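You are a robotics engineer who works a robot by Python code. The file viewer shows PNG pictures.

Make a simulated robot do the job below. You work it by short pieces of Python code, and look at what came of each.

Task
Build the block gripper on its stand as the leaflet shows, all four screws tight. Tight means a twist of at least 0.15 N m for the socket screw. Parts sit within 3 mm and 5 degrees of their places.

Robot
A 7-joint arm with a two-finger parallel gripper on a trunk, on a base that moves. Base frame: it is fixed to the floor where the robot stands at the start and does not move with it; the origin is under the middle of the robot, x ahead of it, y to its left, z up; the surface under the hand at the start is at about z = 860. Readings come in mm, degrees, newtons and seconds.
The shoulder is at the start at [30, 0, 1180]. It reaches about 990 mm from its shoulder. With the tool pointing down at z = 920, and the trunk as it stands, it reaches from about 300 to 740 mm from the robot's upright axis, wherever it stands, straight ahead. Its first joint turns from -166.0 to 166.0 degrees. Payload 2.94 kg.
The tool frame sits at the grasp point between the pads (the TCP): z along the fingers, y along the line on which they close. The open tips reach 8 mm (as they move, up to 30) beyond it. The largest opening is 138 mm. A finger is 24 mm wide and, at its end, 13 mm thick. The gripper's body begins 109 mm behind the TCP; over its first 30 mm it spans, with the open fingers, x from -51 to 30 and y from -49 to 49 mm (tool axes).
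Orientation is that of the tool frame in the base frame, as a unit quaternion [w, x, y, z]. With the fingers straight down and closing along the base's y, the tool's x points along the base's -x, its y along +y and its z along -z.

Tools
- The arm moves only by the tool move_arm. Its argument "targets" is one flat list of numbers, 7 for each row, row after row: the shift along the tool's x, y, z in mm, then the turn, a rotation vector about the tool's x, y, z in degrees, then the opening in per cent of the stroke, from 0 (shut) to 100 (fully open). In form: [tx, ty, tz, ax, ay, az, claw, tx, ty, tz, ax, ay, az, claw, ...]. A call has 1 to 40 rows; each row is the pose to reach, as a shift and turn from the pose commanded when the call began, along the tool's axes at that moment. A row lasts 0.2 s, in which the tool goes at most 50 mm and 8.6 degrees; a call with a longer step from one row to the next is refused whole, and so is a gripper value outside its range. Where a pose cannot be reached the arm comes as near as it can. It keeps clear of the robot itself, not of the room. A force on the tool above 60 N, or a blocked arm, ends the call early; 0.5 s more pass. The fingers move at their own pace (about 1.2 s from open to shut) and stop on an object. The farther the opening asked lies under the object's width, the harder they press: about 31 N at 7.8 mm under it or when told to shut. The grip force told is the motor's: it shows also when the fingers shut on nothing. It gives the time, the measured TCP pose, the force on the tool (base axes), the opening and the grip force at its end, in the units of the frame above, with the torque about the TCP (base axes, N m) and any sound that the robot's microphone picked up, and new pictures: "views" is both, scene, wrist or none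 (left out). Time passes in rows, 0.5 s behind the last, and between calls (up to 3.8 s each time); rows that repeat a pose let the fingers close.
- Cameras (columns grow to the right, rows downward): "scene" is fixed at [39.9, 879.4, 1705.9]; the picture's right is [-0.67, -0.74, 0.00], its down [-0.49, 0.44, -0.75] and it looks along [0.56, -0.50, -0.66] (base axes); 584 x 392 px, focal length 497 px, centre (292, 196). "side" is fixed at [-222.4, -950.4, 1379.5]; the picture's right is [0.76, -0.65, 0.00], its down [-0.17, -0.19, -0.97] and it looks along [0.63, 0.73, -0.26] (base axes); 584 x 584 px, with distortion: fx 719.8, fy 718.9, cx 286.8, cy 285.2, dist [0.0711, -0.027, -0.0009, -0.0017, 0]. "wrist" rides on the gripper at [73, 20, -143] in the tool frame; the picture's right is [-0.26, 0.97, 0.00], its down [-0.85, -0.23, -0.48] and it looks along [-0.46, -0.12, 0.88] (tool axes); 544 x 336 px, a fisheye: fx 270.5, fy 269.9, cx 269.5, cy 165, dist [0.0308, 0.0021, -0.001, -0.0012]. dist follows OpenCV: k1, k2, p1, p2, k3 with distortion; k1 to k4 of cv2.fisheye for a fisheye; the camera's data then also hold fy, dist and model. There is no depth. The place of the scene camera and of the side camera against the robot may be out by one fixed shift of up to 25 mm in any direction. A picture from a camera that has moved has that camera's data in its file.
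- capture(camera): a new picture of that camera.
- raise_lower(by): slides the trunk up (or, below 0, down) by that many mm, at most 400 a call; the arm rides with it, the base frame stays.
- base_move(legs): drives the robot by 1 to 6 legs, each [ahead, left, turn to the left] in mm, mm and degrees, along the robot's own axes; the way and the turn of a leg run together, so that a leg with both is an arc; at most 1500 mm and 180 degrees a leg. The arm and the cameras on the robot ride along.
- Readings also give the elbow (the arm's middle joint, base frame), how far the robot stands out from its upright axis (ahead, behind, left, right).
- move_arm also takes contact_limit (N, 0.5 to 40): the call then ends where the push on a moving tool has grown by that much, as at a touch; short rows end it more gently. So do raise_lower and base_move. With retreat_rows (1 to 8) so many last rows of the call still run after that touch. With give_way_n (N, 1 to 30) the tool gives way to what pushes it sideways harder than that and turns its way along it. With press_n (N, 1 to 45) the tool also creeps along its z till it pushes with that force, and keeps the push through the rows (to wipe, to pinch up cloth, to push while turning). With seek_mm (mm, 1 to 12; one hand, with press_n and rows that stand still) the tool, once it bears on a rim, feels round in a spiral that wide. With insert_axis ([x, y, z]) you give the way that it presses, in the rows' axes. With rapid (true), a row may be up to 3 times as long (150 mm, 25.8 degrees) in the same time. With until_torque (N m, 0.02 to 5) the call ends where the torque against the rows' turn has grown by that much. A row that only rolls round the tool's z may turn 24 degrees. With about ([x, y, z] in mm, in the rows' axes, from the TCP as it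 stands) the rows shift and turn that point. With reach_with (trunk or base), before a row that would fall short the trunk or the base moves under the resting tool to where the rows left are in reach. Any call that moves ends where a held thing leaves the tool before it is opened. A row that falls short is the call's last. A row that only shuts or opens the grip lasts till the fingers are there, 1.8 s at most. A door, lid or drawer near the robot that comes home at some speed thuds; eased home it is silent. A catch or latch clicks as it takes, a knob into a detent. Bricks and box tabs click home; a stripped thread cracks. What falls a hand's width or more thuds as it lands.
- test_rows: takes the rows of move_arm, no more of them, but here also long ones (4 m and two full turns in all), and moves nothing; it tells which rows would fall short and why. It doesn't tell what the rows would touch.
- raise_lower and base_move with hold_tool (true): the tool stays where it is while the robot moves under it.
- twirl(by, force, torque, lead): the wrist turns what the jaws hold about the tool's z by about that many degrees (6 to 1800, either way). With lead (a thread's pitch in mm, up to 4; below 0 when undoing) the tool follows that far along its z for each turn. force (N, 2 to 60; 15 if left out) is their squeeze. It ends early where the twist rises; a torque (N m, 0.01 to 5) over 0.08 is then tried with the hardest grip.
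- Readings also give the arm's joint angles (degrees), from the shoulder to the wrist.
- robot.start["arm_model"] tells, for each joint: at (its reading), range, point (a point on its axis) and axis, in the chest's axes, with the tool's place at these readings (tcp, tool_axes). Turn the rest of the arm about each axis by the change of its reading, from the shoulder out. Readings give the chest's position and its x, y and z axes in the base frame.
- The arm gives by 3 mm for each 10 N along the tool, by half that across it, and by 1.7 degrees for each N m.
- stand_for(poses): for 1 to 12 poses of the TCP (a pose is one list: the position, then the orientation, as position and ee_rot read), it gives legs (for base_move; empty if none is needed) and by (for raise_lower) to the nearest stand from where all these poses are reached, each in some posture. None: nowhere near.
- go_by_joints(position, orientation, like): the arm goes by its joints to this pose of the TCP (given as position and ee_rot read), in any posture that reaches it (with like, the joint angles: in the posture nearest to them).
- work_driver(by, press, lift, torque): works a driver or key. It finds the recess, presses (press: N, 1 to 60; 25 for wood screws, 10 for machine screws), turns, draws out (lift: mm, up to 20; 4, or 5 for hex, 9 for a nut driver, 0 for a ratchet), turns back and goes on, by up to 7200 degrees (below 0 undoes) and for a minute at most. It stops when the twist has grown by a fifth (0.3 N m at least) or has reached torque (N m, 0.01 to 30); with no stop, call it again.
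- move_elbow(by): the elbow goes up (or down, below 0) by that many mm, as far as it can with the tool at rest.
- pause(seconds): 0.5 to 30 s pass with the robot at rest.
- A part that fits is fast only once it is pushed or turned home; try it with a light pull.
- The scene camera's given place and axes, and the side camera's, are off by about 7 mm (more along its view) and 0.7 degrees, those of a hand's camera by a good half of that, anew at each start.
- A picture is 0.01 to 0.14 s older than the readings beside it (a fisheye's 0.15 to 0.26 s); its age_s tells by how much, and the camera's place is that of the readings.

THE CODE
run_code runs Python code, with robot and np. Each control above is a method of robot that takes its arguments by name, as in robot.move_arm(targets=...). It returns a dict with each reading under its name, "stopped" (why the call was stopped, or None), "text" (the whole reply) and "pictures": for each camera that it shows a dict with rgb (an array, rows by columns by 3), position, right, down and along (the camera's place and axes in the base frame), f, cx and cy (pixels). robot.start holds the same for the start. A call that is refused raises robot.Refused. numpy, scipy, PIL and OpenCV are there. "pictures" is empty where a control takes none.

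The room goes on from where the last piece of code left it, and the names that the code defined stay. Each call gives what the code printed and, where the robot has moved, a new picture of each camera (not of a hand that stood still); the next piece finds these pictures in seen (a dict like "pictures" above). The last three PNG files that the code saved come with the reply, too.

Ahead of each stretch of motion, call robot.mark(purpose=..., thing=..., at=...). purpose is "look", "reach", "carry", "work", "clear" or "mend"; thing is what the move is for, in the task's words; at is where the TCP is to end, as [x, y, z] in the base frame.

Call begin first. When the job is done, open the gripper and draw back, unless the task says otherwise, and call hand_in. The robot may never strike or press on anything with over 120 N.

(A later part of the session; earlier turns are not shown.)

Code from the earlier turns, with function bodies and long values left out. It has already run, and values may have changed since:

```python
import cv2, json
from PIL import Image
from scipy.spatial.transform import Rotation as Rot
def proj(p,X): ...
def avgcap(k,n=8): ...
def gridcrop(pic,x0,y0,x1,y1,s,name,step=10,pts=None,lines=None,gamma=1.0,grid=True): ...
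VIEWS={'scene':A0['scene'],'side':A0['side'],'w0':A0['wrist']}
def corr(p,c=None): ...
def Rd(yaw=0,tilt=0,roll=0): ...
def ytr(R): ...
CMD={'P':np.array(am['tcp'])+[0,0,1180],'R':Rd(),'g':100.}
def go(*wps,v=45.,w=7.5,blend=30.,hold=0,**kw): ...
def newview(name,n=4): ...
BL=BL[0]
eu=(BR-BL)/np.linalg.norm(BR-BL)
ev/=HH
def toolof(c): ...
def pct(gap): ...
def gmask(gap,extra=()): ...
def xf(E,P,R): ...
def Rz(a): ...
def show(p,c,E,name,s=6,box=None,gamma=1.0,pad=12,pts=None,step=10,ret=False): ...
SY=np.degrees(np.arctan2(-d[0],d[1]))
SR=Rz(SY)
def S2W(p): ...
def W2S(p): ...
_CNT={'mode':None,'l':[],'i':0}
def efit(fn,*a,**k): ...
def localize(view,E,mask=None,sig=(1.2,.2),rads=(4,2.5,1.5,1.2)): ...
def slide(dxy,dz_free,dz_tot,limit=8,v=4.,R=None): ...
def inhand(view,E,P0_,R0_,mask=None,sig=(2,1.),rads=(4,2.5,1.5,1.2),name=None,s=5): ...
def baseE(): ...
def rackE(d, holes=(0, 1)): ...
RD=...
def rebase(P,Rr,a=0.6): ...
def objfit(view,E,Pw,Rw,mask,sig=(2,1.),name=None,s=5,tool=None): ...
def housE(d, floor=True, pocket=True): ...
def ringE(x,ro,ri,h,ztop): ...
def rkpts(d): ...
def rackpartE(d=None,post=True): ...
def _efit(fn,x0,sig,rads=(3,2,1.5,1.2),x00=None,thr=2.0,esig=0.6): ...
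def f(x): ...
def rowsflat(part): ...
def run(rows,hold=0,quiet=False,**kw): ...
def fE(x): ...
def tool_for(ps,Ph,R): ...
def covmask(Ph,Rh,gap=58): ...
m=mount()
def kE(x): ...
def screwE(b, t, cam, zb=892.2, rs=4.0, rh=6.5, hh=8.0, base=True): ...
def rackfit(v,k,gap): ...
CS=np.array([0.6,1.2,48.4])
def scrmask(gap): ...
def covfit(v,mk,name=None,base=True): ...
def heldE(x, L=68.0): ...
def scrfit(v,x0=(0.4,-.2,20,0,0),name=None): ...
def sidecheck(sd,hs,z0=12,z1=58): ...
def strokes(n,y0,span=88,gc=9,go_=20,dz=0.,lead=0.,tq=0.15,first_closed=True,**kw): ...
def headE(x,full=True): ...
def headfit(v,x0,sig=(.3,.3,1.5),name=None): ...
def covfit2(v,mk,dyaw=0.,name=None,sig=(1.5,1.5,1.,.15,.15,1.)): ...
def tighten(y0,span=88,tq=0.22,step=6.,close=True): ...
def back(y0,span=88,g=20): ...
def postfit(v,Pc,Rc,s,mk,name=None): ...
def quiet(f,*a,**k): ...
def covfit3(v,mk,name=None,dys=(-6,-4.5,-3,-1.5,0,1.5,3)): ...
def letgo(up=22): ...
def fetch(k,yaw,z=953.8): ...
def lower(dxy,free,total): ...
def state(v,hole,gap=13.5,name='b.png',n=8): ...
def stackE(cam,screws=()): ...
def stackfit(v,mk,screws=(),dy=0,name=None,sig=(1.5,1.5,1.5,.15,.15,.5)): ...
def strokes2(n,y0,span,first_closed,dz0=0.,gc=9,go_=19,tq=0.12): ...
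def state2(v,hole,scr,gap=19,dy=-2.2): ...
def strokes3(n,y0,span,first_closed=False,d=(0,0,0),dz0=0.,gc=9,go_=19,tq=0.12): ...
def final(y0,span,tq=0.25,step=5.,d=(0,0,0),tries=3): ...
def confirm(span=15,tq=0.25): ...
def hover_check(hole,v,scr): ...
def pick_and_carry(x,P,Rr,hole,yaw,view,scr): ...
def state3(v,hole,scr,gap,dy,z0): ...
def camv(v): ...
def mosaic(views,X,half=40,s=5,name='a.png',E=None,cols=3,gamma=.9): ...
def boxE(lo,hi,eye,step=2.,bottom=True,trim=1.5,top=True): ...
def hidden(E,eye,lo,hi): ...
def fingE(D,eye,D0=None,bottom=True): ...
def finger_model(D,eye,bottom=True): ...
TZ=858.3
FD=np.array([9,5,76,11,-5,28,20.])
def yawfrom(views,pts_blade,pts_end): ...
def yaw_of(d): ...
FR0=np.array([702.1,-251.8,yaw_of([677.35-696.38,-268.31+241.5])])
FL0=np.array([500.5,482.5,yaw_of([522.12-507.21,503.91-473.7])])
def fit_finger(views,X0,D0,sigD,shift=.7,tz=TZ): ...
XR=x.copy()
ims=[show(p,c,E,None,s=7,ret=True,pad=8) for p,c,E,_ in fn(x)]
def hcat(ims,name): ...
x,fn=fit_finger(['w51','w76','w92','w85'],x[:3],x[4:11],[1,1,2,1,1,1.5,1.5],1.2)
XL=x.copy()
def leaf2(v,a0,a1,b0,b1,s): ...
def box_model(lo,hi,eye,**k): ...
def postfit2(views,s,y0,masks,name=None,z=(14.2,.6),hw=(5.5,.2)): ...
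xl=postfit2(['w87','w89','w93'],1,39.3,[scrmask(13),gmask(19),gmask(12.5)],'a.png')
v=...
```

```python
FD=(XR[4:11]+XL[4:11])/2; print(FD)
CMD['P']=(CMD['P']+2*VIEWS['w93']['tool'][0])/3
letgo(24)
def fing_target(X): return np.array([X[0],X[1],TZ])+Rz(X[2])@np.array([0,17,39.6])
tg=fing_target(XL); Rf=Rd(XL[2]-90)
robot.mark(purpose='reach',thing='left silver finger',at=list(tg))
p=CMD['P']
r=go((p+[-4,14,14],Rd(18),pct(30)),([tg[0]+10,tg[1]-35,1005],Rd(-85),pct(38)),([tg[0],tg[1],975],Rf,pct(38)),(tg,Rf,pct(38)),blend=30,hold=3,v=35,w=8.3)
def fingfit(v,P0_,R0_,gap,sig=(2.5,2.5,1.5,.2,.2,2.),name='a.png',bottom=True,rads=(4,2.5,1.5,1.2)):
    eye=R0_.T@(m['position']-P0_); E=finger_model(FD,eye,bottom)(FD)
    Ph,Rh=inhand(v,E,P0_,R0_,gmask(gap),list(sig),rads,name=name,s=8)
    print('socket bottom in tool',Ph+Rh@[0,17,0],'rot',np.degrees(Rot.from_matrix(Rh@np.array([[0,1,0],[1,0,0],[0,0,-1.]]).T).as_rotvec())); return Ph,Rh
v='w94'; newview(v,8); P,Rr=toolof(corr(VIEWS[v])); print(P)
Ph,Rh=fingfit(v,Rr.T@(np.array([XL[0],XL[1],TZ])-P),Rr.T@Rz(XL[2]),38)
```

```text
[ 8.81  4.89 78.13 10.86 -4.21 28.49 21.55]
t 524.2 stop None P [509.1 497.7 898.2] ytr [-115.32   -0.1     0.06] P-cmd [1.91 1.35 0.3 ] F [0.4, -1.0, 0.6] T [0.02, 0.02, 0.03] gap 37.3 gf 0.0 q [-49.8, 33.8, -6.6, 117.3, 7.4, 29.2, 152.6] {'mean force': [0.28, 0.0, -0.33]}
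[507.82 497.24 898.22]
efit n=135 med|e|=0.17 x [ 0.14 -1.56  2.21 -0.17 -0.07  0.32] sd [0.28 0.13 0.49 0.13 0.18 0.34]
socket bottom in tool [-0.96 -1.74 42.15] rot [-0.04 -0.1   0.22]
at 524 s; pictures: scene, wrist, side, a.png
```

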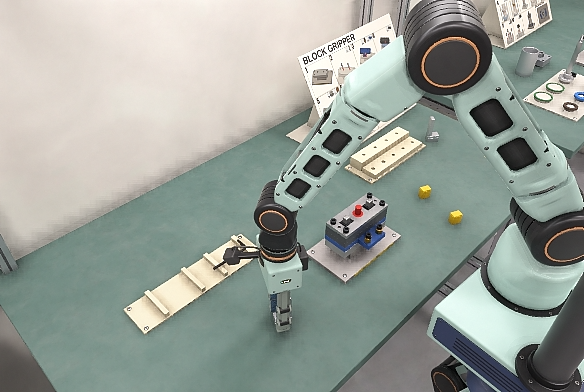

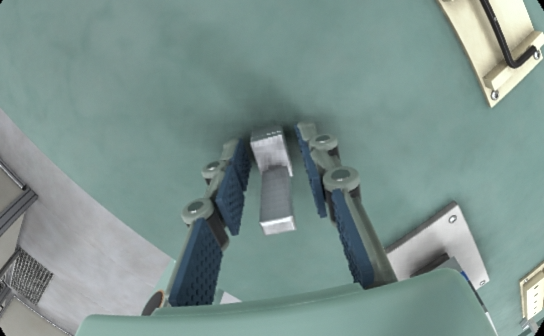

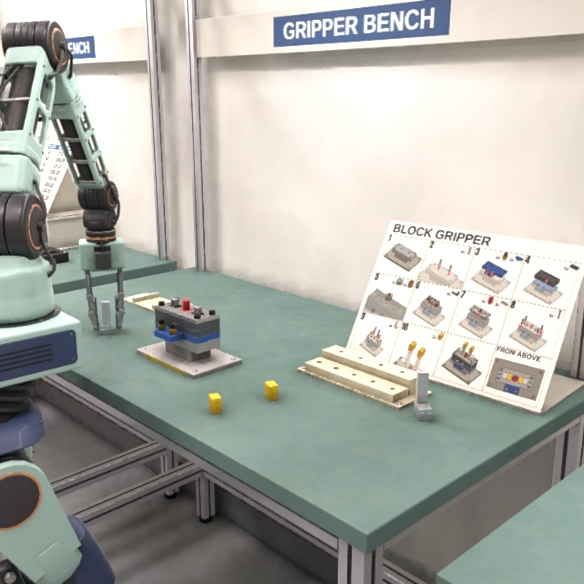

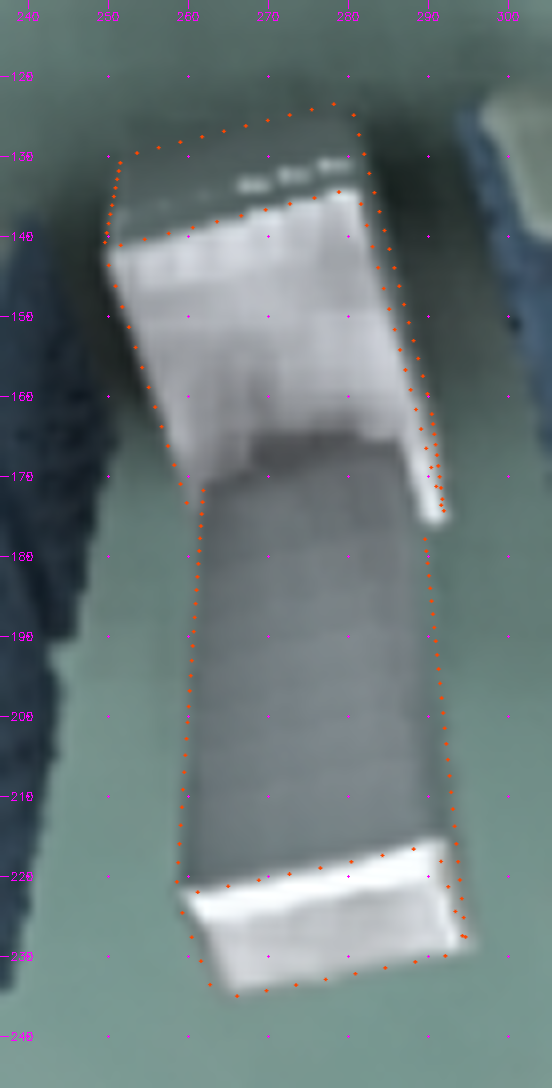

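```python
p0=CMD['P']+Rr@np.array([-0.3,-1.2,0.8]); R0=CMD['R'].copy()
r=run([(p0,R0,pct(34)),(p0,R0,pct(29)),(p0,R0,pct(24)),(p0,R0,pct(19)),(p0,R0,pct(15))],hold=2)
assert 19<r['finger_gap']<24
v='w95'; newview(v,8)
Ph,Rh=fingfit(v,Ph-[-0.5,-1.4,2.4],Rh,22,sig=(1.5,1.,.6,.3,.3,1.),name='b.png')
POST={'L':CS+[0.1,39.0,0],'R':CS+[0.3,-37.8,0]}
h=S2W(POST['L']); Rt=Rd(SY-90)
robot.mark(purpose='carry',thing='left silver finger',at=[h[0],h[1],h[2]+1.3+39.6])
zh=h[2]+15+9+39.6
r=go((p0+[0,0,60],None,None),([p0[0]+8,p0[1]-45,zh+8],Rd(-108),None),([h[0],h[1]+12,zh+12],Rt,None),([h[0],h[1],zh],Rt,None),blend=30,hold=3,v=32)
v='w96'; newview(v,8)
Ph,Rh=fingfit(v,Ph,Rh,22,sig=(1.,.5,.3,.5,.5,1.),name='c.png')
def fingmask(Ph,Rh,gap=22):
    return gmask(gap,[np.array([[x,y,z] for x in(-11.5,11.5) for y in(-5.5,29) for z in(0,22)])@Rh.T+Ph,np.array([[x,y,z] for x in(-9.5,9.5) for y in(-5.5,5.5) for z in(20,79)])@Rh.T+Ph])
SALL=('FR','NL','NR','FL')
P,Rr=stackfit(v,fingmask(Ph,Rh),SALL,name='a.png')
sk=W2S(P+Rr@(Ph+Rh@[0,17,0])); print('socket rel post',sk-POST['L'],'rot',np.degrees(Rot.from_matrix(SR.T@Rr@Rh).as_rotvec()))
```

```text
t 525.8 stop None P [507.1 497.1 898.1] ytr [-115.32   -0.1     0.06] P-cmd [1.12 0.51 1.  ] F [-0.1, 1.0, -0.4] T [-0.03, 0.01, -0.02] gap 22.0 gf 30.4 q [-49.9, 33.9, -6.6, 117.6, 7.5, 28.9, 152.7] {'mean force': [-0.1, 0.14, 0.12]}
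efit n=32 med|e|=0.21 x [-0.08  0.06  0.48 -0.   -0.16 -0.18] sd [0.32 0.34 0.48 0.27 0.24 0.86]
socket bottom in tool [-0.54 -0.33 40.28] rot [-0.04 -0.26  0.04]
t 528.9 stop None P [ 550.9  274.6 1027.7] ytr [-87.41  -0.08  -0.08] P-cmd [0.42 1.76 2.05] F [-0.7, -0.4, -1.1] T [0.02, -0.01, -0.01] gap 22.0 gf 30.1 q [-26.3, 9.8, -15.5, 126.9, 4.0, 43.7, 94.8] {'mean force': [0.21, 0.07, -0.7]}
efit n=40 med|e|=0.09 x [-0.09  0.    0.1   0.05 -0.21 -0.17] sd [0.17 0.31 0.28 0.3  0.19 0.72]
socket bottom in tool [-0.63 -0.38 40.44] rot [ 0.01 -0.47 -0.13]
efit n=205 med|e|=0.16 x [ 1.04  0.76  0.35 -0.32 -0.15 -0.01] sd [0.18 0.22 0.49 0.09 0.07 0.09]
w96 tool in stand [  1.76  40.5  113.19] above cover 64.79019506742654 ytr [-87.36   0.17   0.15]
socket rel post [ 0.78 -0.45 24.36] rot [-0.63 -0.14  0.13]
at 529 s; pictures: scene, wrist, side, b.png, c.png, a.png
```

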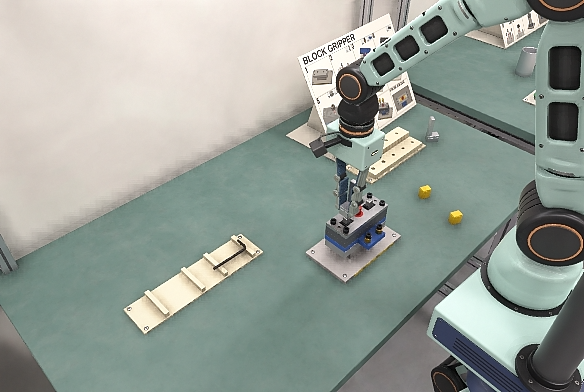

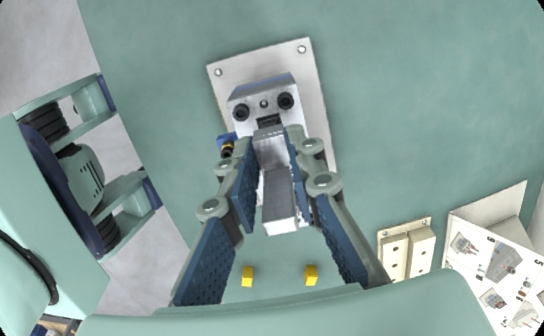

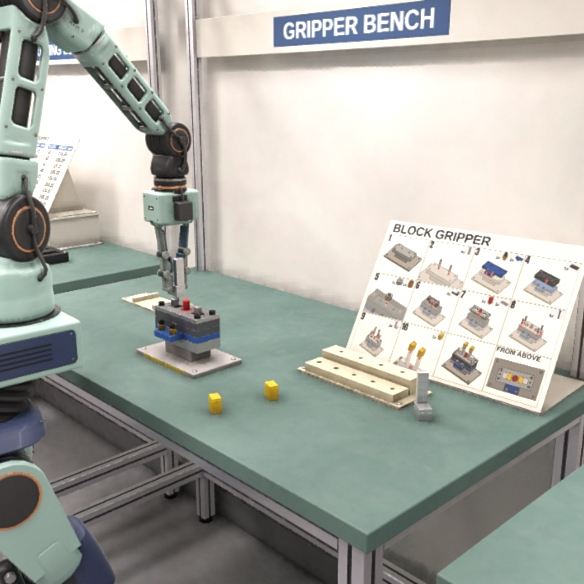

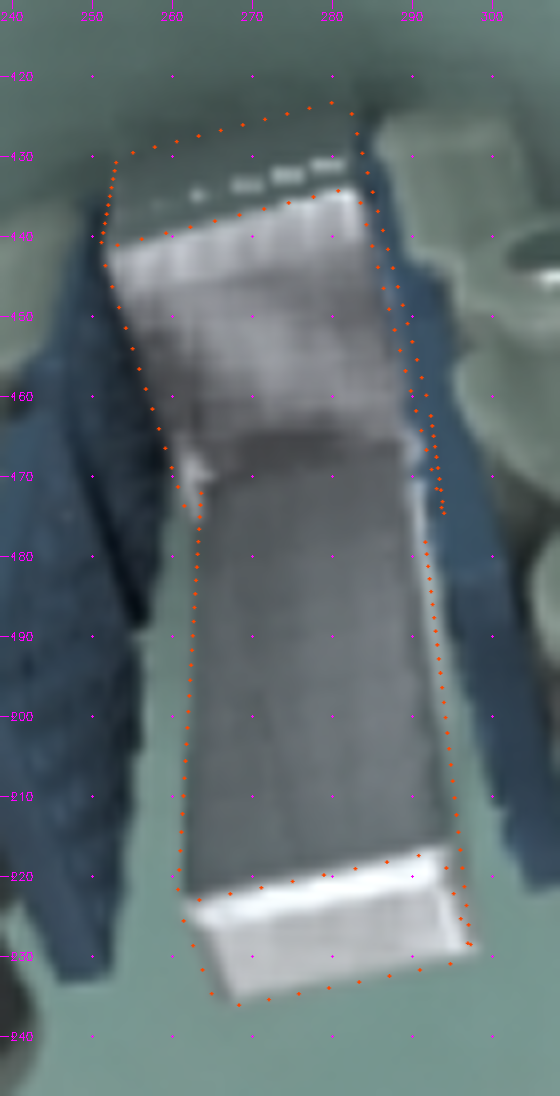

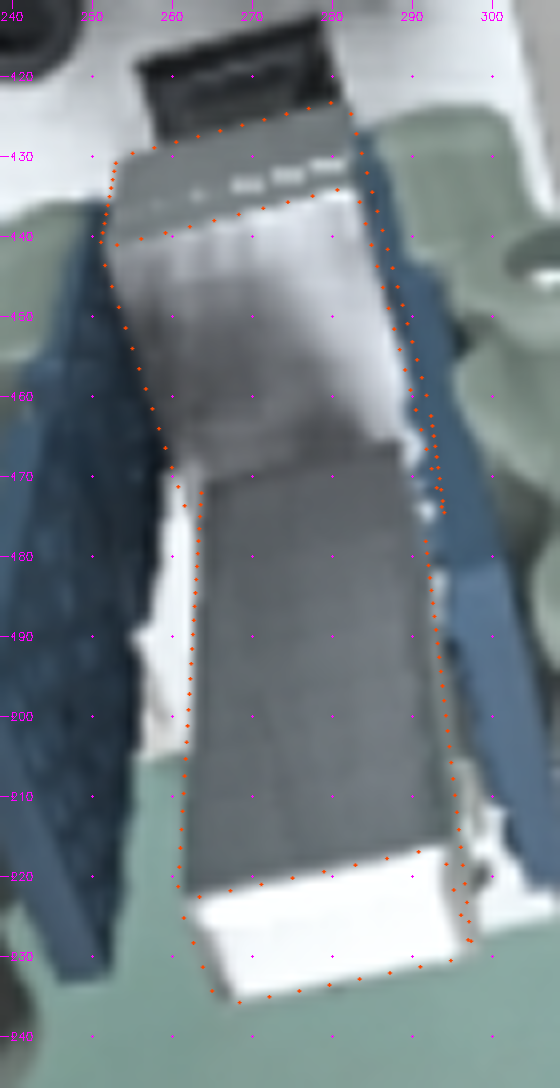

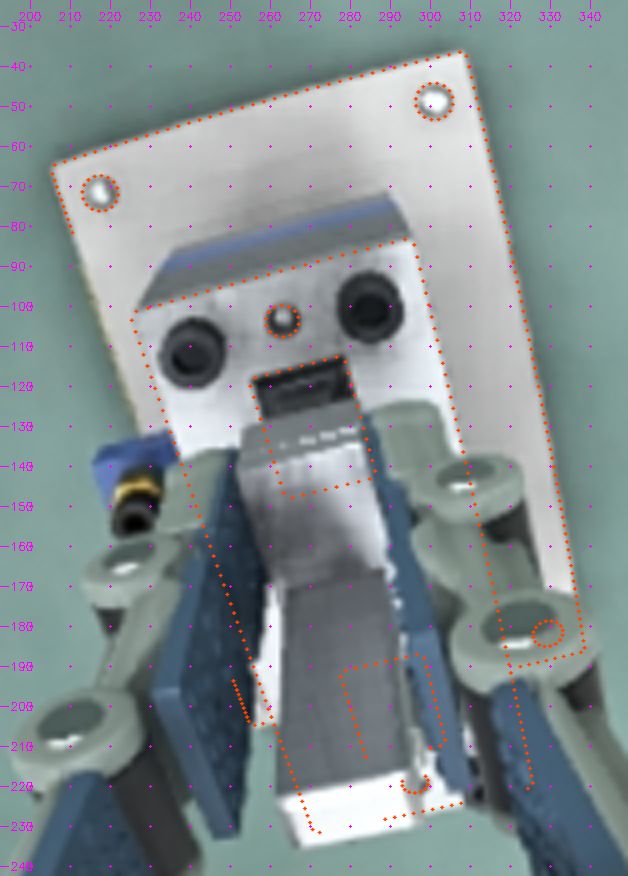

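```python
d=SR@np.array([-0.55,0.3,0])
r=slide(d[:2],8,25.5,limit=9,v=3)
v='w97'; newview(v,8)
Ph,Rh=fingfit(v,Ph,Rh,22,sig=(1.,.5,.3,.5,.5,1.),name='c.png')
P,Rr=stackfit(v,fingmask(Ph,Rh),SALL,name='a.png')
sk=W2S(P+Rr@(Ph+Rh@[0,17,0])); print('socket rel post',sk-POST['L'],'rot',np.degrees(Rot.from_matrix(SR.T@Rr@Rh).as_rotvec()))
sd=avgcap('side',10); gridcrop(sd,150,260,215,325,12,'b.png',step=5)
```

```text
t 531.5 stop stopped in row 9: the force on the tool changed by as much as was asked; the commanded pose now lies on the row's line, as far along as the tool got P [ 549.6  273.7 1004.7] ytr [-87.41  -0.08  -0.08] P-cmd [-0.32  0.58  0.  ] F [0.8, -0.4, 0.8] T [0.03, -0.06, 0.01] gap 22.0 gf 29.6 q [-25.8, 12.4, -15.1, 128.4, 5.2, 39.6, 93.8] {'heard': 'snap'}
efit n=41 med|e|=0.15 x [-0.18 -0.05  0.04  0.05 -0.15 -0.08] sd [0.18 0.31 0.28 0.31 0.2  0.78]
socket bottom in tool [-0.81 -0.46 40.52] rot [ 0.06 -0.62 -0.21]
efit n=190 med|e|=0.16 x [ 1.6  -0.65 -1.34 -0.34 -0.12  0.08] sd [0.15 0.18 0.39 0.08 0.07 0.08]
w97 tool in stand [ 0.57 40.8  90.07] above cover 41.67381954908874 ytr [-87.37   0.18   0.18]
socket rel post [-0.47 -0.34  1.16] rot [-0.8  -0.12  0.2 ]
at 531 s; pictures: scene, wrist, side, c.png, a.png, b.png
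```

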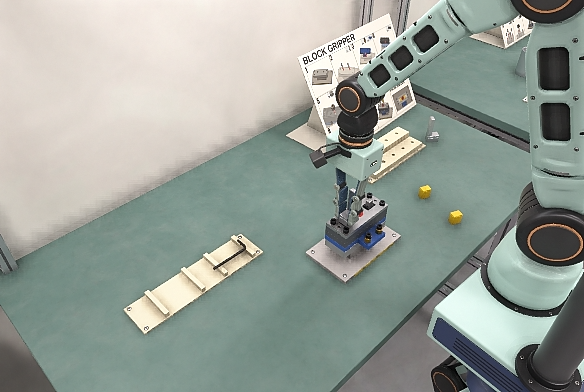

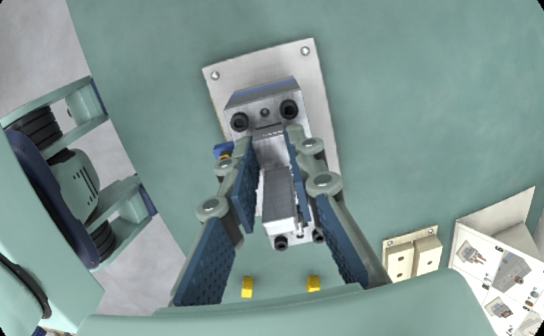

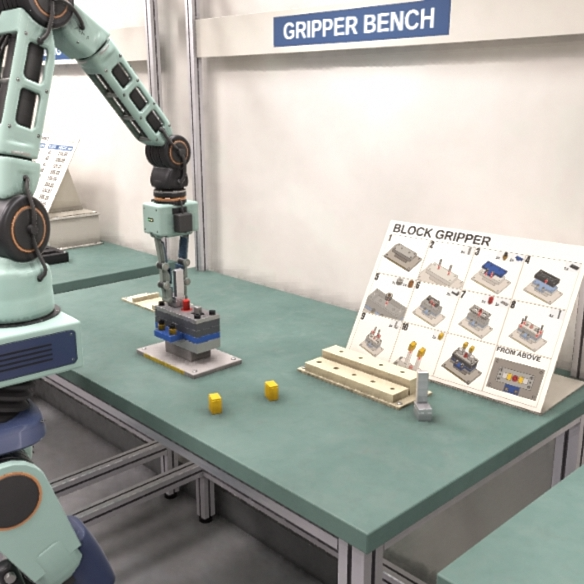

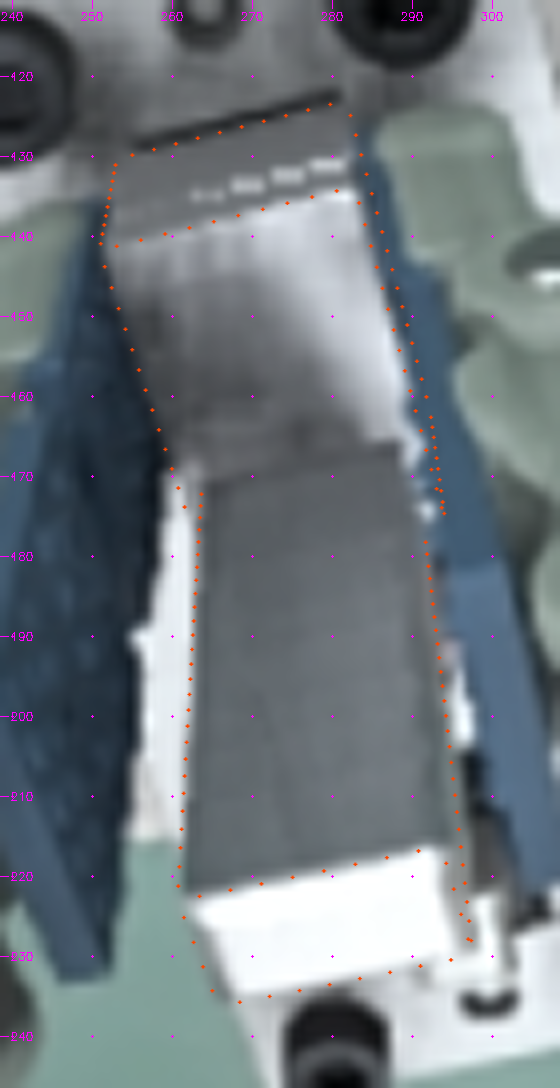

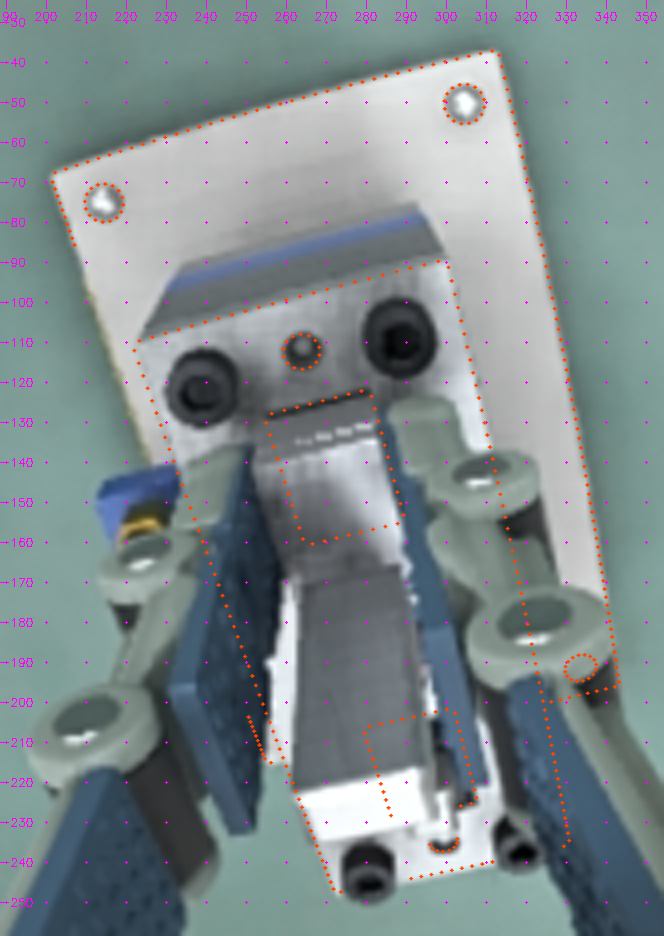

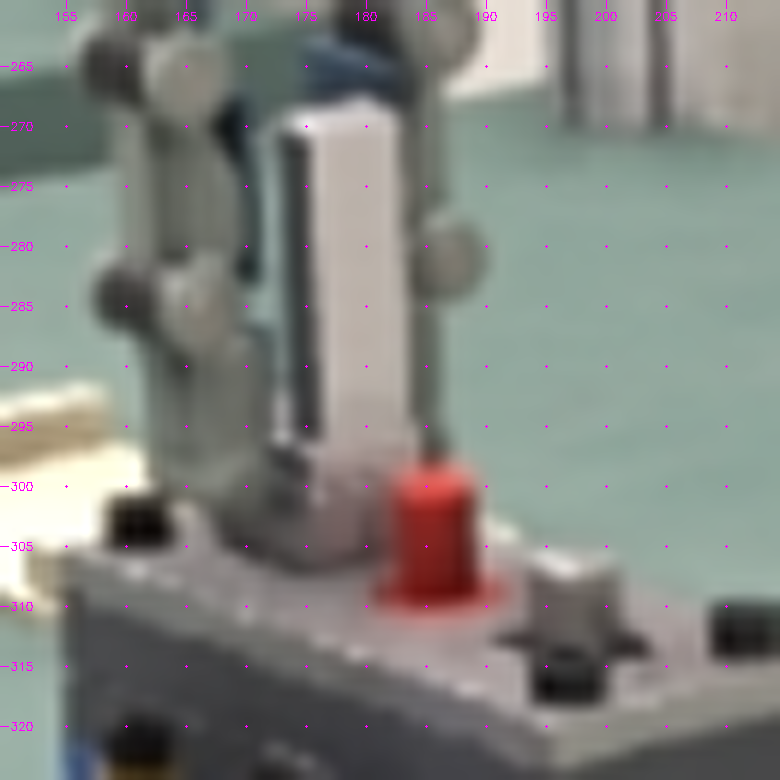

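```python
robot.mark(purpose='work',thing='left silver finger',at=list(CMD['P']))
pc=CMD['P'].copy()
r=run([(pc+[0,0.5,-z],CMD['R'],CMD['g']) for z in (1.2,2.4,3.2)],hold=1)
r=run([(pc+[0,0.5,z],CMD['R'],CMD['g']) for z in (-1,1,2.2,3.2)],hold=2)
print(r.get('mean force'))
```

```text
t 532.3 stop None P [ 549.6  273.7 1004.7] ytr [-87.41  -0.16   0.  ] P-cmd [-0.32  0.08  3.2 ] F [-0.7, 0.1, 7.9] T [0.0, 0.0, 0.0] gap 22.0 gf 30.2 q [-25.8, 12.6, -15.1, 128.3, 5.2, 39.6, 93.8] {}
t 533.6 stop None P [ 548.7  273.7 1004.4] ytr [-87.41  -0.09  -0.24] P-cmd [-1.22  0.08 -3.5 ] F [0.2, -1.1, -8.3] T [0.06, 0.05, 0.02] gap 22.0 gf 30.0 q [-25.8, 12.4, -15.1, 128.2, 5.2, 40.1, 93.8] {'mean force': [1.34, 0.06, -8.85]}
[1.34, 0.06, -8.85]
at 534 s; pictures: scene, wrist, side
```

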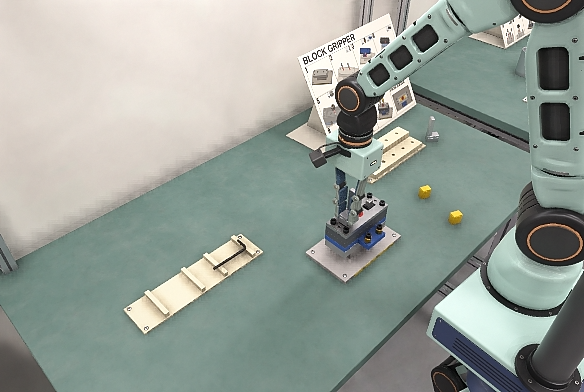

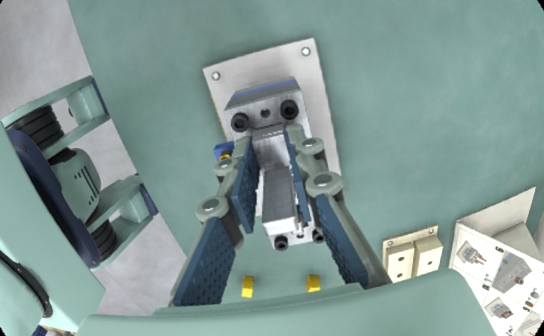

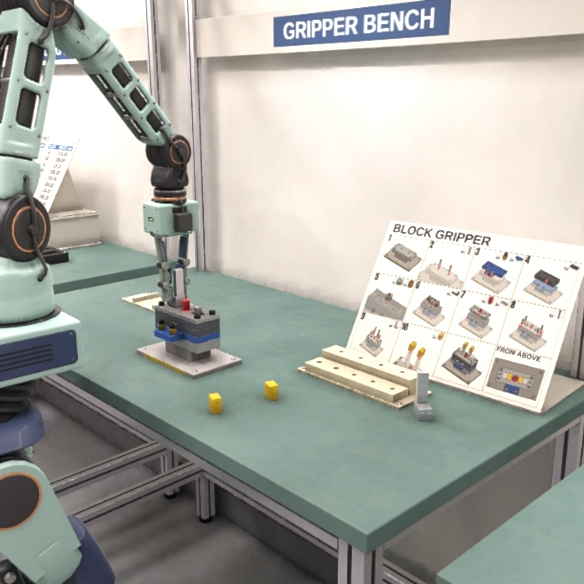

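```python
tg=fing_target(XR); Rf=Rd(XR[2]-90+360)
print(robot.test_rows(targets=rowsflat([(np.array([650,0,1080.]),Rd(-17),30.),(tg+[0,0,80],Rf,30.),(tg,Rf,30.)]))['text'][:600])
p0=pc+[0,0.4,0.2]; R0=CMD['R'].copy()
robot.mark(purpose='clear',thing='left silver finger',at=list(p0+[0,0,80]))
run([(p0,R0,CMD['g']),(p0,R0,pct(26)),(p0+[0,0,.5],R0,pct(33)),(p0+[0,0,4],R0,pct(36)),(p0+[0,0,16],R0,pct(38)),(p0+[0,0,40],R0,pct(38)),(p0+[0,0,68],R0,pct(38))],quiet=True)
robot.mark(purpose='reach',thing='right silver finger',at=list(tg))
r=go((p0+[3,-8,92],None,None),([620,40,1085],Rd(-15),None),([tg[0]-4,tg[1]+12,1005],Rf,None),([tg[0],tg[1],975],Rf,None),(tg+[0,0,-0.5],Rf,None),blend=25,hold=3,v=38,w=8.3)
v='w98'; newview(v,8); P,Rr=localize(v,rackE(RD),gmask(38)); print(P)
Ph,Rh=fingfit(v,Rr.T@(np.array([XR[0],XR[1],TZ])-P),Rr.T@Rz(XR[2]),38,sig=(2.5,2.5,.6,.2,.2,2.))
```

```text
every row is in reach
t 541.0 stop None P [ 691.1 -265.3  897.5] ytr [53.59 -0.15 -0.05] P-cmd [-0.72 -0.2   0.1 ] F [-0.9, -0.3, 0.2] T [-0.04, 0.01, -0.01] gap 38.1 gf 0.1 q [41.1, 68.1, -4.7, 46.5, 4.6, 65.5, -99.0] {'mean force': [0.11, -0.13, -0.2]}
efit n=82 med|e|=0.15 x [ 0.08 -0.12 -1.13 -0.02  0.15  0.01] sd [0.48 0.71 0.6  0.19 0.18 0.12]
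w98 tool [ 691.61 -265.05  895.46] ytr [53.65 -0.16  0.24] in stand [ 116.88 -503.62  -18.18] est-cmd [-0.21  0.06 -1.94]
[ 691.61 -265.05  895.46]
efit n=144 med|e|=0.21 x [-1.82  1.83 -0.51  0.17  0.02  0.94] sd [0.24 0.11 0.38 0.13 0.18 0.32]
socket bottom in tool [-1.99  1.75 36.65] rot [ 0.41 -0.14  0.7 ]
at 541 s; pictures: scene, wrist, side, a.png
```

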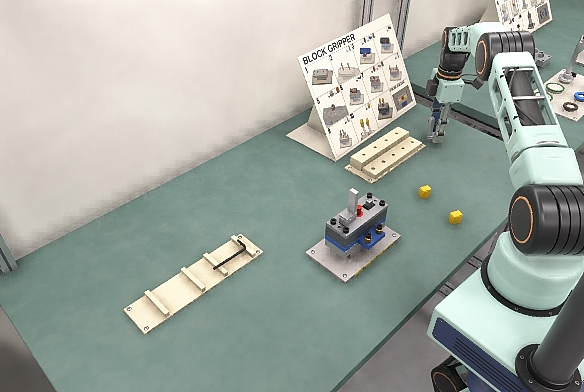

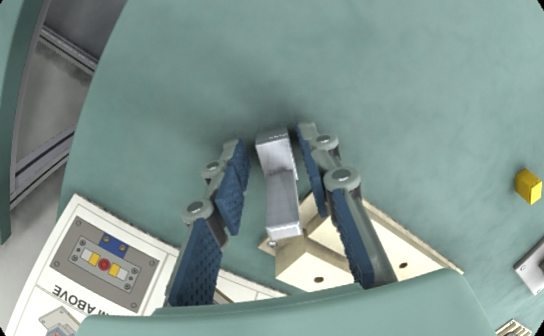

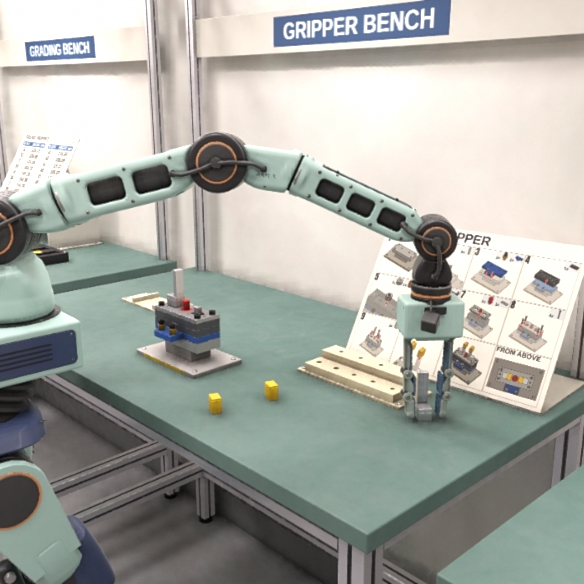

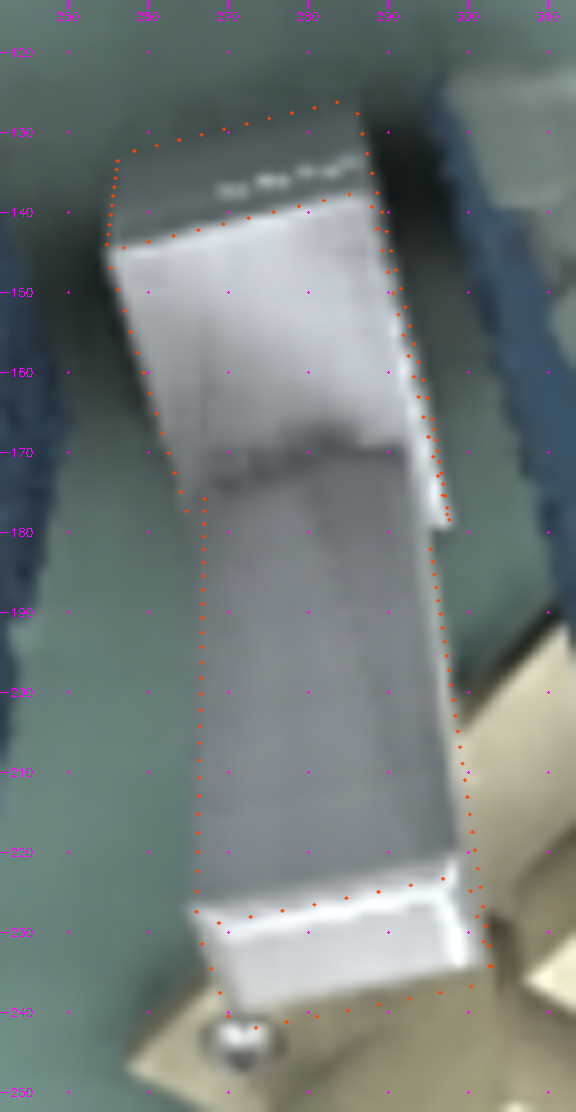

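```python
Ph,Rh=fingfit('w98',Ph+[-0.8,0,2],Rh,38,sig=(2.5,2.5,2.,.15,.15,2.))
sb=Ph+Rh@[0,17,0]; off=sb-[-0.8,-0.35,41.3]; off[:2]*=.85; print(off)
p0=CMD['P']+Rr@off; R0=Rd(ytr(CMD['R'])[0]-0.5)
r=run([(p0,R0,pct(35)),(p0,R0,pct(30)),(p0,R0,pct(25)),(p0,R0,pct(19)),(p0,R0,pct(15))],hold=2)
assert 19<r['finger_gap']<24
h=S2W(POST['R']); Rt=Rd(SY+90)
robot.mark(purpose='carry',thing='right silver finger',at=[h[0],h[1],h[2]+1.3+39.6])
zh=h[2]+15+9+40
r=go((p0+[0,0,70],None,None),([p0[0]-25,p0[1]+70,zh+4],Rd(60),None),([h[0]+3,h[1]-22,zh+10],Rt,None),([h[0],h[1],zh],Rt,None),blend=25,hold=3,v=34)
v='w99'; newview(v,8)
Rh0=np.array([[0,1,0],[1,0,0],[0,0,-1.]])
Ph,Rh=fingfit(v,np.array([-17.7,-.4,40.4]),Rh0,22,sig=(1.5,.3,1.,.5,.2,.5),name='c.png')
def leftmask(P,Rr):
    return [(S2W(POST['L']+[0,-17,1.2])+np.array([[x,y,z] for x in(-11.5,11.5) for y in(-5.5,29) for z in(0,22)])@SR.T-P)@Rr,(S2W(POST['L']+[0,-17,1.2])+np.array([[x,y,z] for x in(-9.5,9.5) for y in(-5.5,5.5) for z in(20,79)])@SR.T-P)@Rr]
P,Rr=toolof(corr(VIEWS[v])); mk=fingmask(Ph,Rh)|gmask(22,leftmask(P,Rr))
P,Rr=stackfit(v,mk,SALL,name='a.png')
sk=W2S(P+Rr@(Ph+Rh@[0,17,0])); print('socket rel post',sk-POST['R'],'rot',np.degrees(Rot.from_matrix(SR.T@Rr@Rh@Rz(180)).as_rotvec()))
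```

```text
efit n=144 med|e|=0.25 x [-0.25 -0.23  0.71  0.02 -0.06 -0.6 ] sd [0.28 0.11 0.44 0.11 0.15 0.35]
socket bottom in tool [-3.04  1.35 39.38] rot [ 0.43 -0.2   0.1 ]
[-1.91  1.44 -1.92]
t 543.1 stop None P [ 691.1 -263.1  898.5] ytr [53.23 -0.15 -0.05] P-cmd [-0.7  -0.39 -0.82] F [-0.4, 0.8, -0.1] T [0.02, 0.0, 0.03] gap 21.7 gf 30.6 q [40.9, 67.3, -4.8, 47.7, 4.7, 65.1, -98.5] {'mean force': [0.19, 0.07, 0.03]}
t 547.6 stop None P [ 554.2  198.1 1026.3] ytr [92.35  0.    0.16] P-cmd [-0.02  1.97  0.25] F [-0.6, -0.1, -1.6] T [0.02, -0.05, -0.04] gap 21.7 gf 30.0 q [10.2, 9.3, 10.6, 127.7, -2.3, 43.2, -91.2] {'mean force': [-0.33, 0.42, -0.86]}
efit n=51 med|e|=0.15 x [-1.16 -0.07  1.26 -0.06 -0.11  0.05] sd [0.28 0.22 0.48 0.23 0.18 0.47]
socket bottom in tool [-1.86 -0.46 41.7 ] rot [-0.06 -0.11  0.05]
efit n=193 med|e|=0.14 x [-1.   -0.39  0.91 -0.23  0.07  0.11] sd [0.16 0.2  0.48 0.08 0.08 0.12]
w99 tool in stand [  0.45 -36.06 112.74] above cover 64.33928534421167 ytr [92.49 -0.19  0.24]
socket rel post [-0.16  2.27 22.64] rot [-0.09  0.3  -0.2 ]
at 548 s; pictures: scene, wrist, side, c.png, a.png
```

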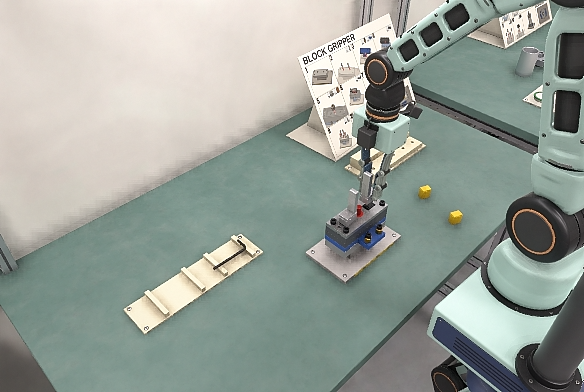

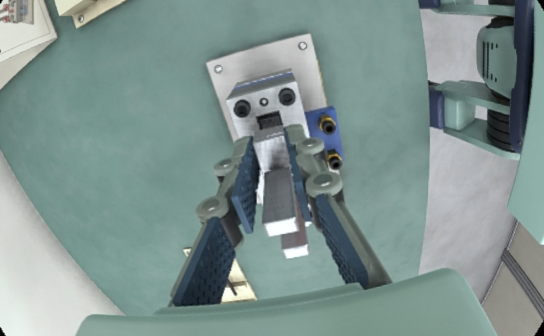

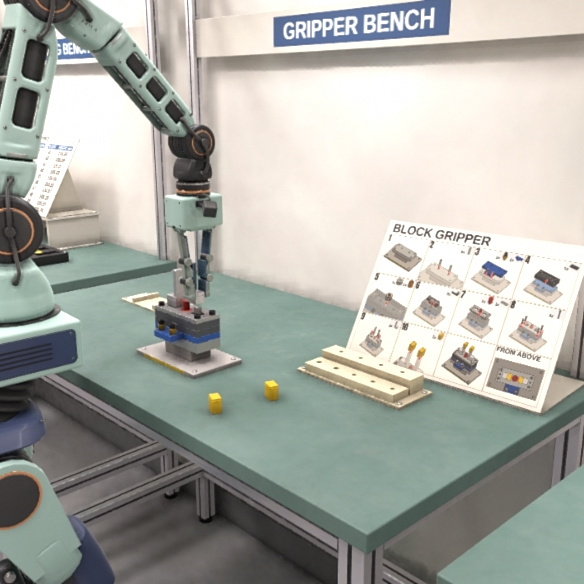

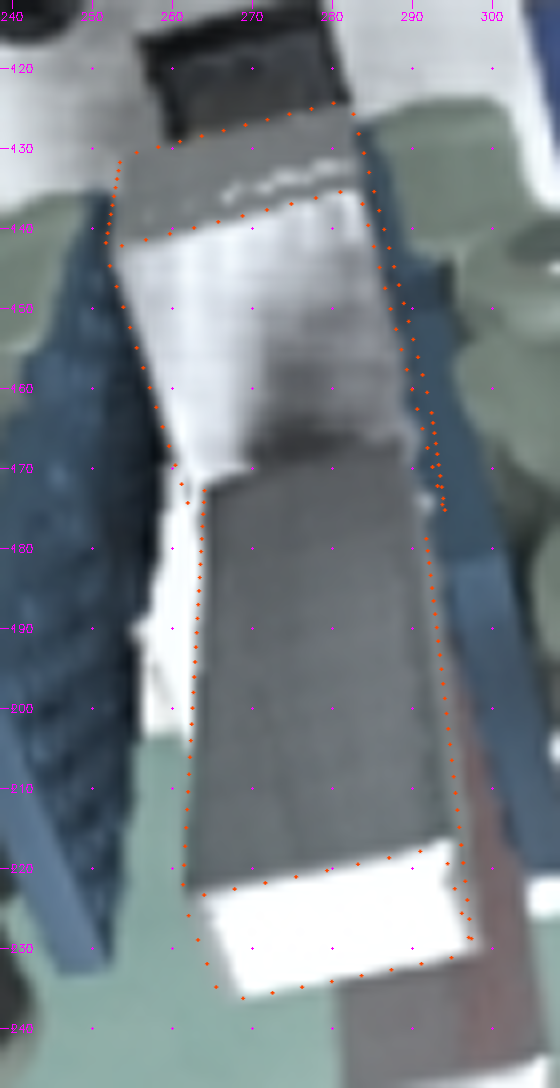

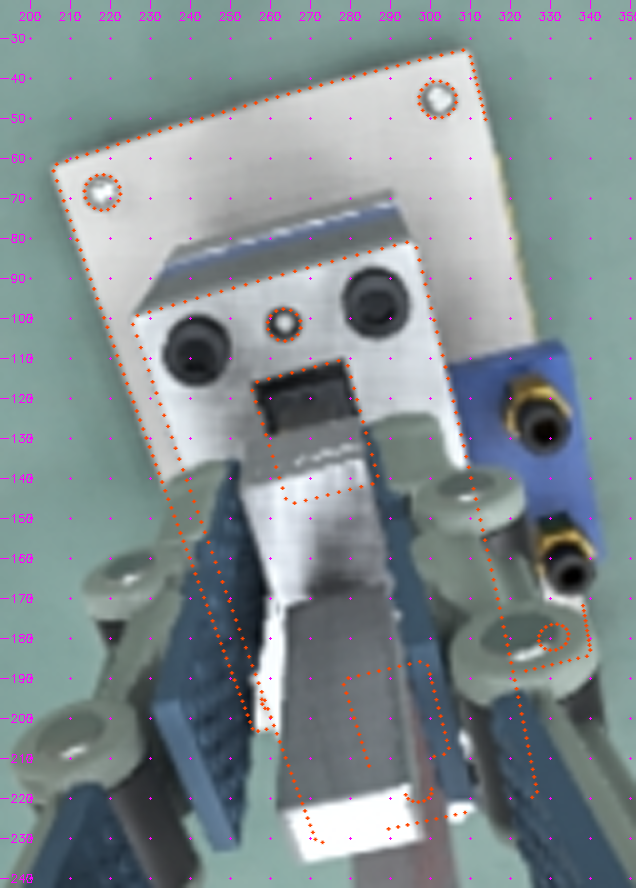

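```python
d=SR@np.array([0.2,-1.75,0])
r=slide(d[:2],6.5,24,limit=9,v=3)
def fstate(v,side='R'):
    global Ph,Rh,P,Rr
    newview(v,8)
    Ph,Rh=fingfit(v,Ph,Rh,22,sig=(1.,.3,.3,.5,.2,.5))
    P,Rr=toolof(corr(VIEWS[v])); mk=fingmask(Ph,Rh)|gmask(22,leftmask(P,Rr))
    P,Rr=stackfit(v,mk,SALL,name='a.png')
    sk=W2S(P+Rr@(Ph+Rh@[0,17,0])); print('socket rel cover',sk-CS,'rot',np.degrees(Rot.from_matrix(SR.T@Rr@Rh@Rz(180)).as_rotvec()))
    gridcrop(VIEWS[v],225,90,315,160,10,'c.png',gamma=.7); return sk
sk=fstate('w100')
```

```text
t 550.2 stop stopped in row 9: the force on the tool changed by as much as was asked; the commanded pose now lies on the row's line, as far along as the tool got P [ 555.3  194.2 1006.5] ytr [92.35 -0.    0.  ] P-cmd [ 0.8  -0.19  0.  ] F [-0.4, 1.2, 0.3] T [-0.05, -0.02, 0.01] gap 21.7 gf 29.7 q [10.1, 12.0, 10.2, 128.8, -3.3, 39.5, -90.7] {'heard': 'snap'}
efit n=54 med|e|=0.16 x [-0.22 -0.07  0.08  0.08 -0.08 -0.05] sd [0.18 0.21 0.26 0.22 0.15 0.46]
socket bottom in tool [-2.08 -0.55 41.8 ] rot [ 0.03 -0.18 -0.  ]
efit n=171 med|e|=0.12 x [-1.58 -0.85  0.2  -0.29  0.02  0.17] sd [0.15 0.17 0.41 0.08 0.08 0.1 ]
w100 tool in stand [  1.01 -38.79  91.26] above cover 42.85536629426506 ytr [92.46 -0.27  0.1 ]
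socket rel cover [  0.9  -38.1    1.05] rot [-0.08  0.07 -0.18]
at 550 s; pictures: scene, wrist, side, a.png, c.png
```

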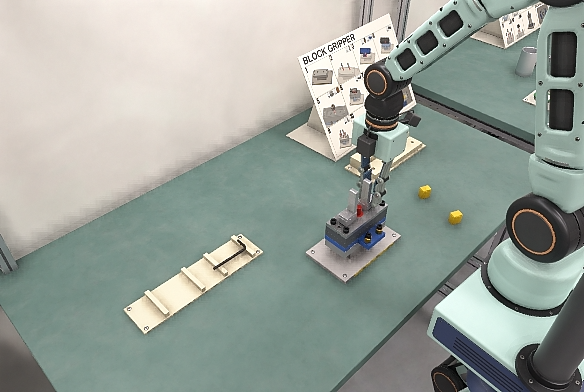

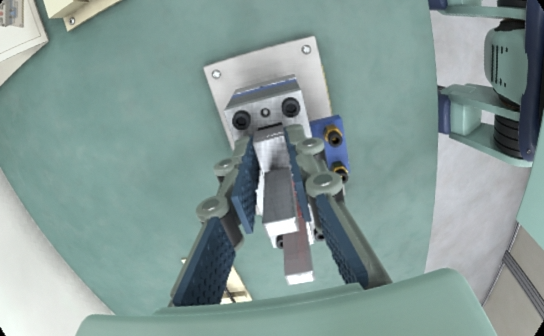

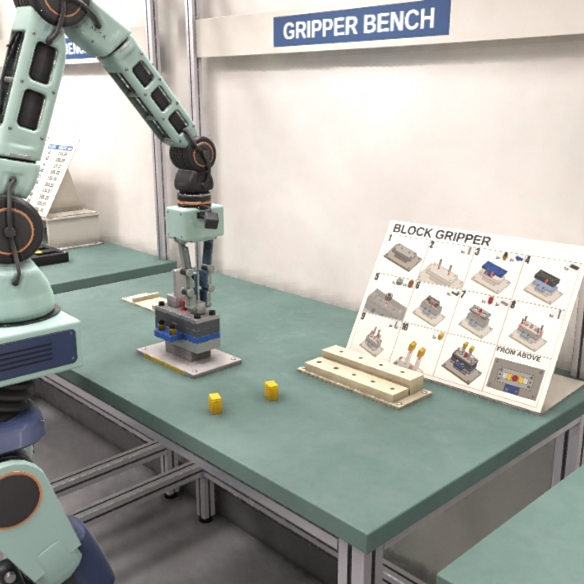

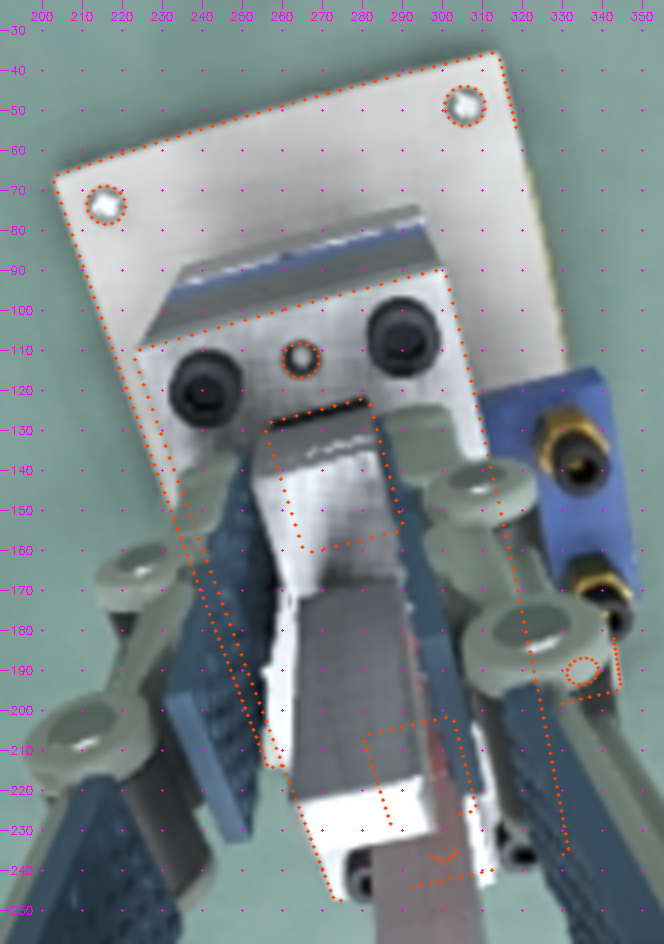

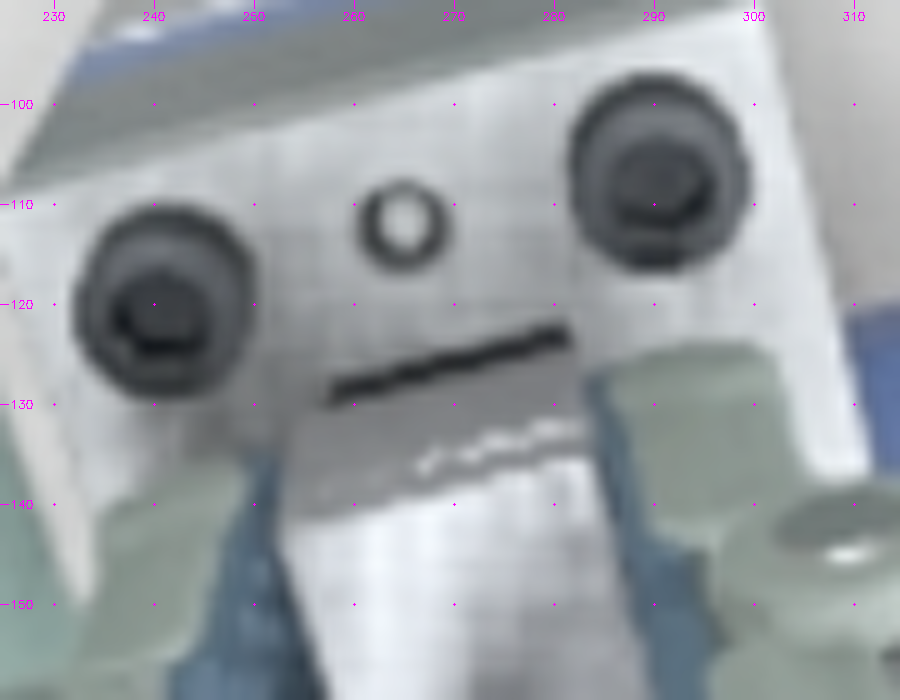

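```python
robot.mark(purpose='work',thing='right silver finger',at=list(CMD['P']))
pc=CMD['P'].copy()
r=run([(pc+[0,0,-z],CMD['R'],CMD['g']) for z in (1.2,2.4,3.2,3.2,1.5,0.1)])
robot.mark(purpose='mend',thing='right rack',at=list(pc+SR@np.array([0,-2.3,0])))
r=run([(pc+SR@np.array([-.1,-y,0]),CMD['R'],CMD['g']) for y in (.8,1.6,2.3)],hold=1,contact_limit=8)
sk=fstate('w101')
```

```text
t 551.5 stop None P [ 555.3  194.2 1006.5] ytr [92.35 -0.    0.  ] P-cmd [ 0.8  -0.19  0.1 ] F [-0.9, 0.5, 2.1] T [-0.06, -0.07, 0.01] gap 21.7 gf 30.1 q [10.1, 12.0, 10.2, 128.7, -3.3, 39.5, -90.7] {}
t 552.7 stop None P [ 553.5  192.1 1005.2] ytr [92.35  0.08  0.08] P-cmd [-1.01  0.01 -1.3 ] F [-0.3, 0.7, 0.0] T [0.0, -0.04, -0.01] gap 21.7 gf 29.9 q [10.5, 12.0, 10.2, 128.7, -3.1, 39.6, -91.2] {}
efit n=52 med|e|=0.24 x [ 0.05 -0.05  0.03  0.04  0.01  0.01] sd [0.25 0.21 0.27 0.23 0.17 0.47]
socket bottom in tool [-2.04 -0.6  41.82] rot [ 0.07 -0.17  0.01]
efit n=169 med|e|=0.14 x [-0.55 -0.37  0.92 -0.21 -0.05  0.05] sd [0.16 0.18 0.44 0.08 0.08 0.1 ]
w101 tool in stand [  1.01 -41.04  91.12] above cover 42.720257764170675 ytr [92.4  -0.13  0.12]
socket rel cover [  0.93 -40.3    0.9 ] rot [ 0.04  0.05 -0.25]
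at 553 s; pictures: scene, wrist, side, a.png, c.png
```

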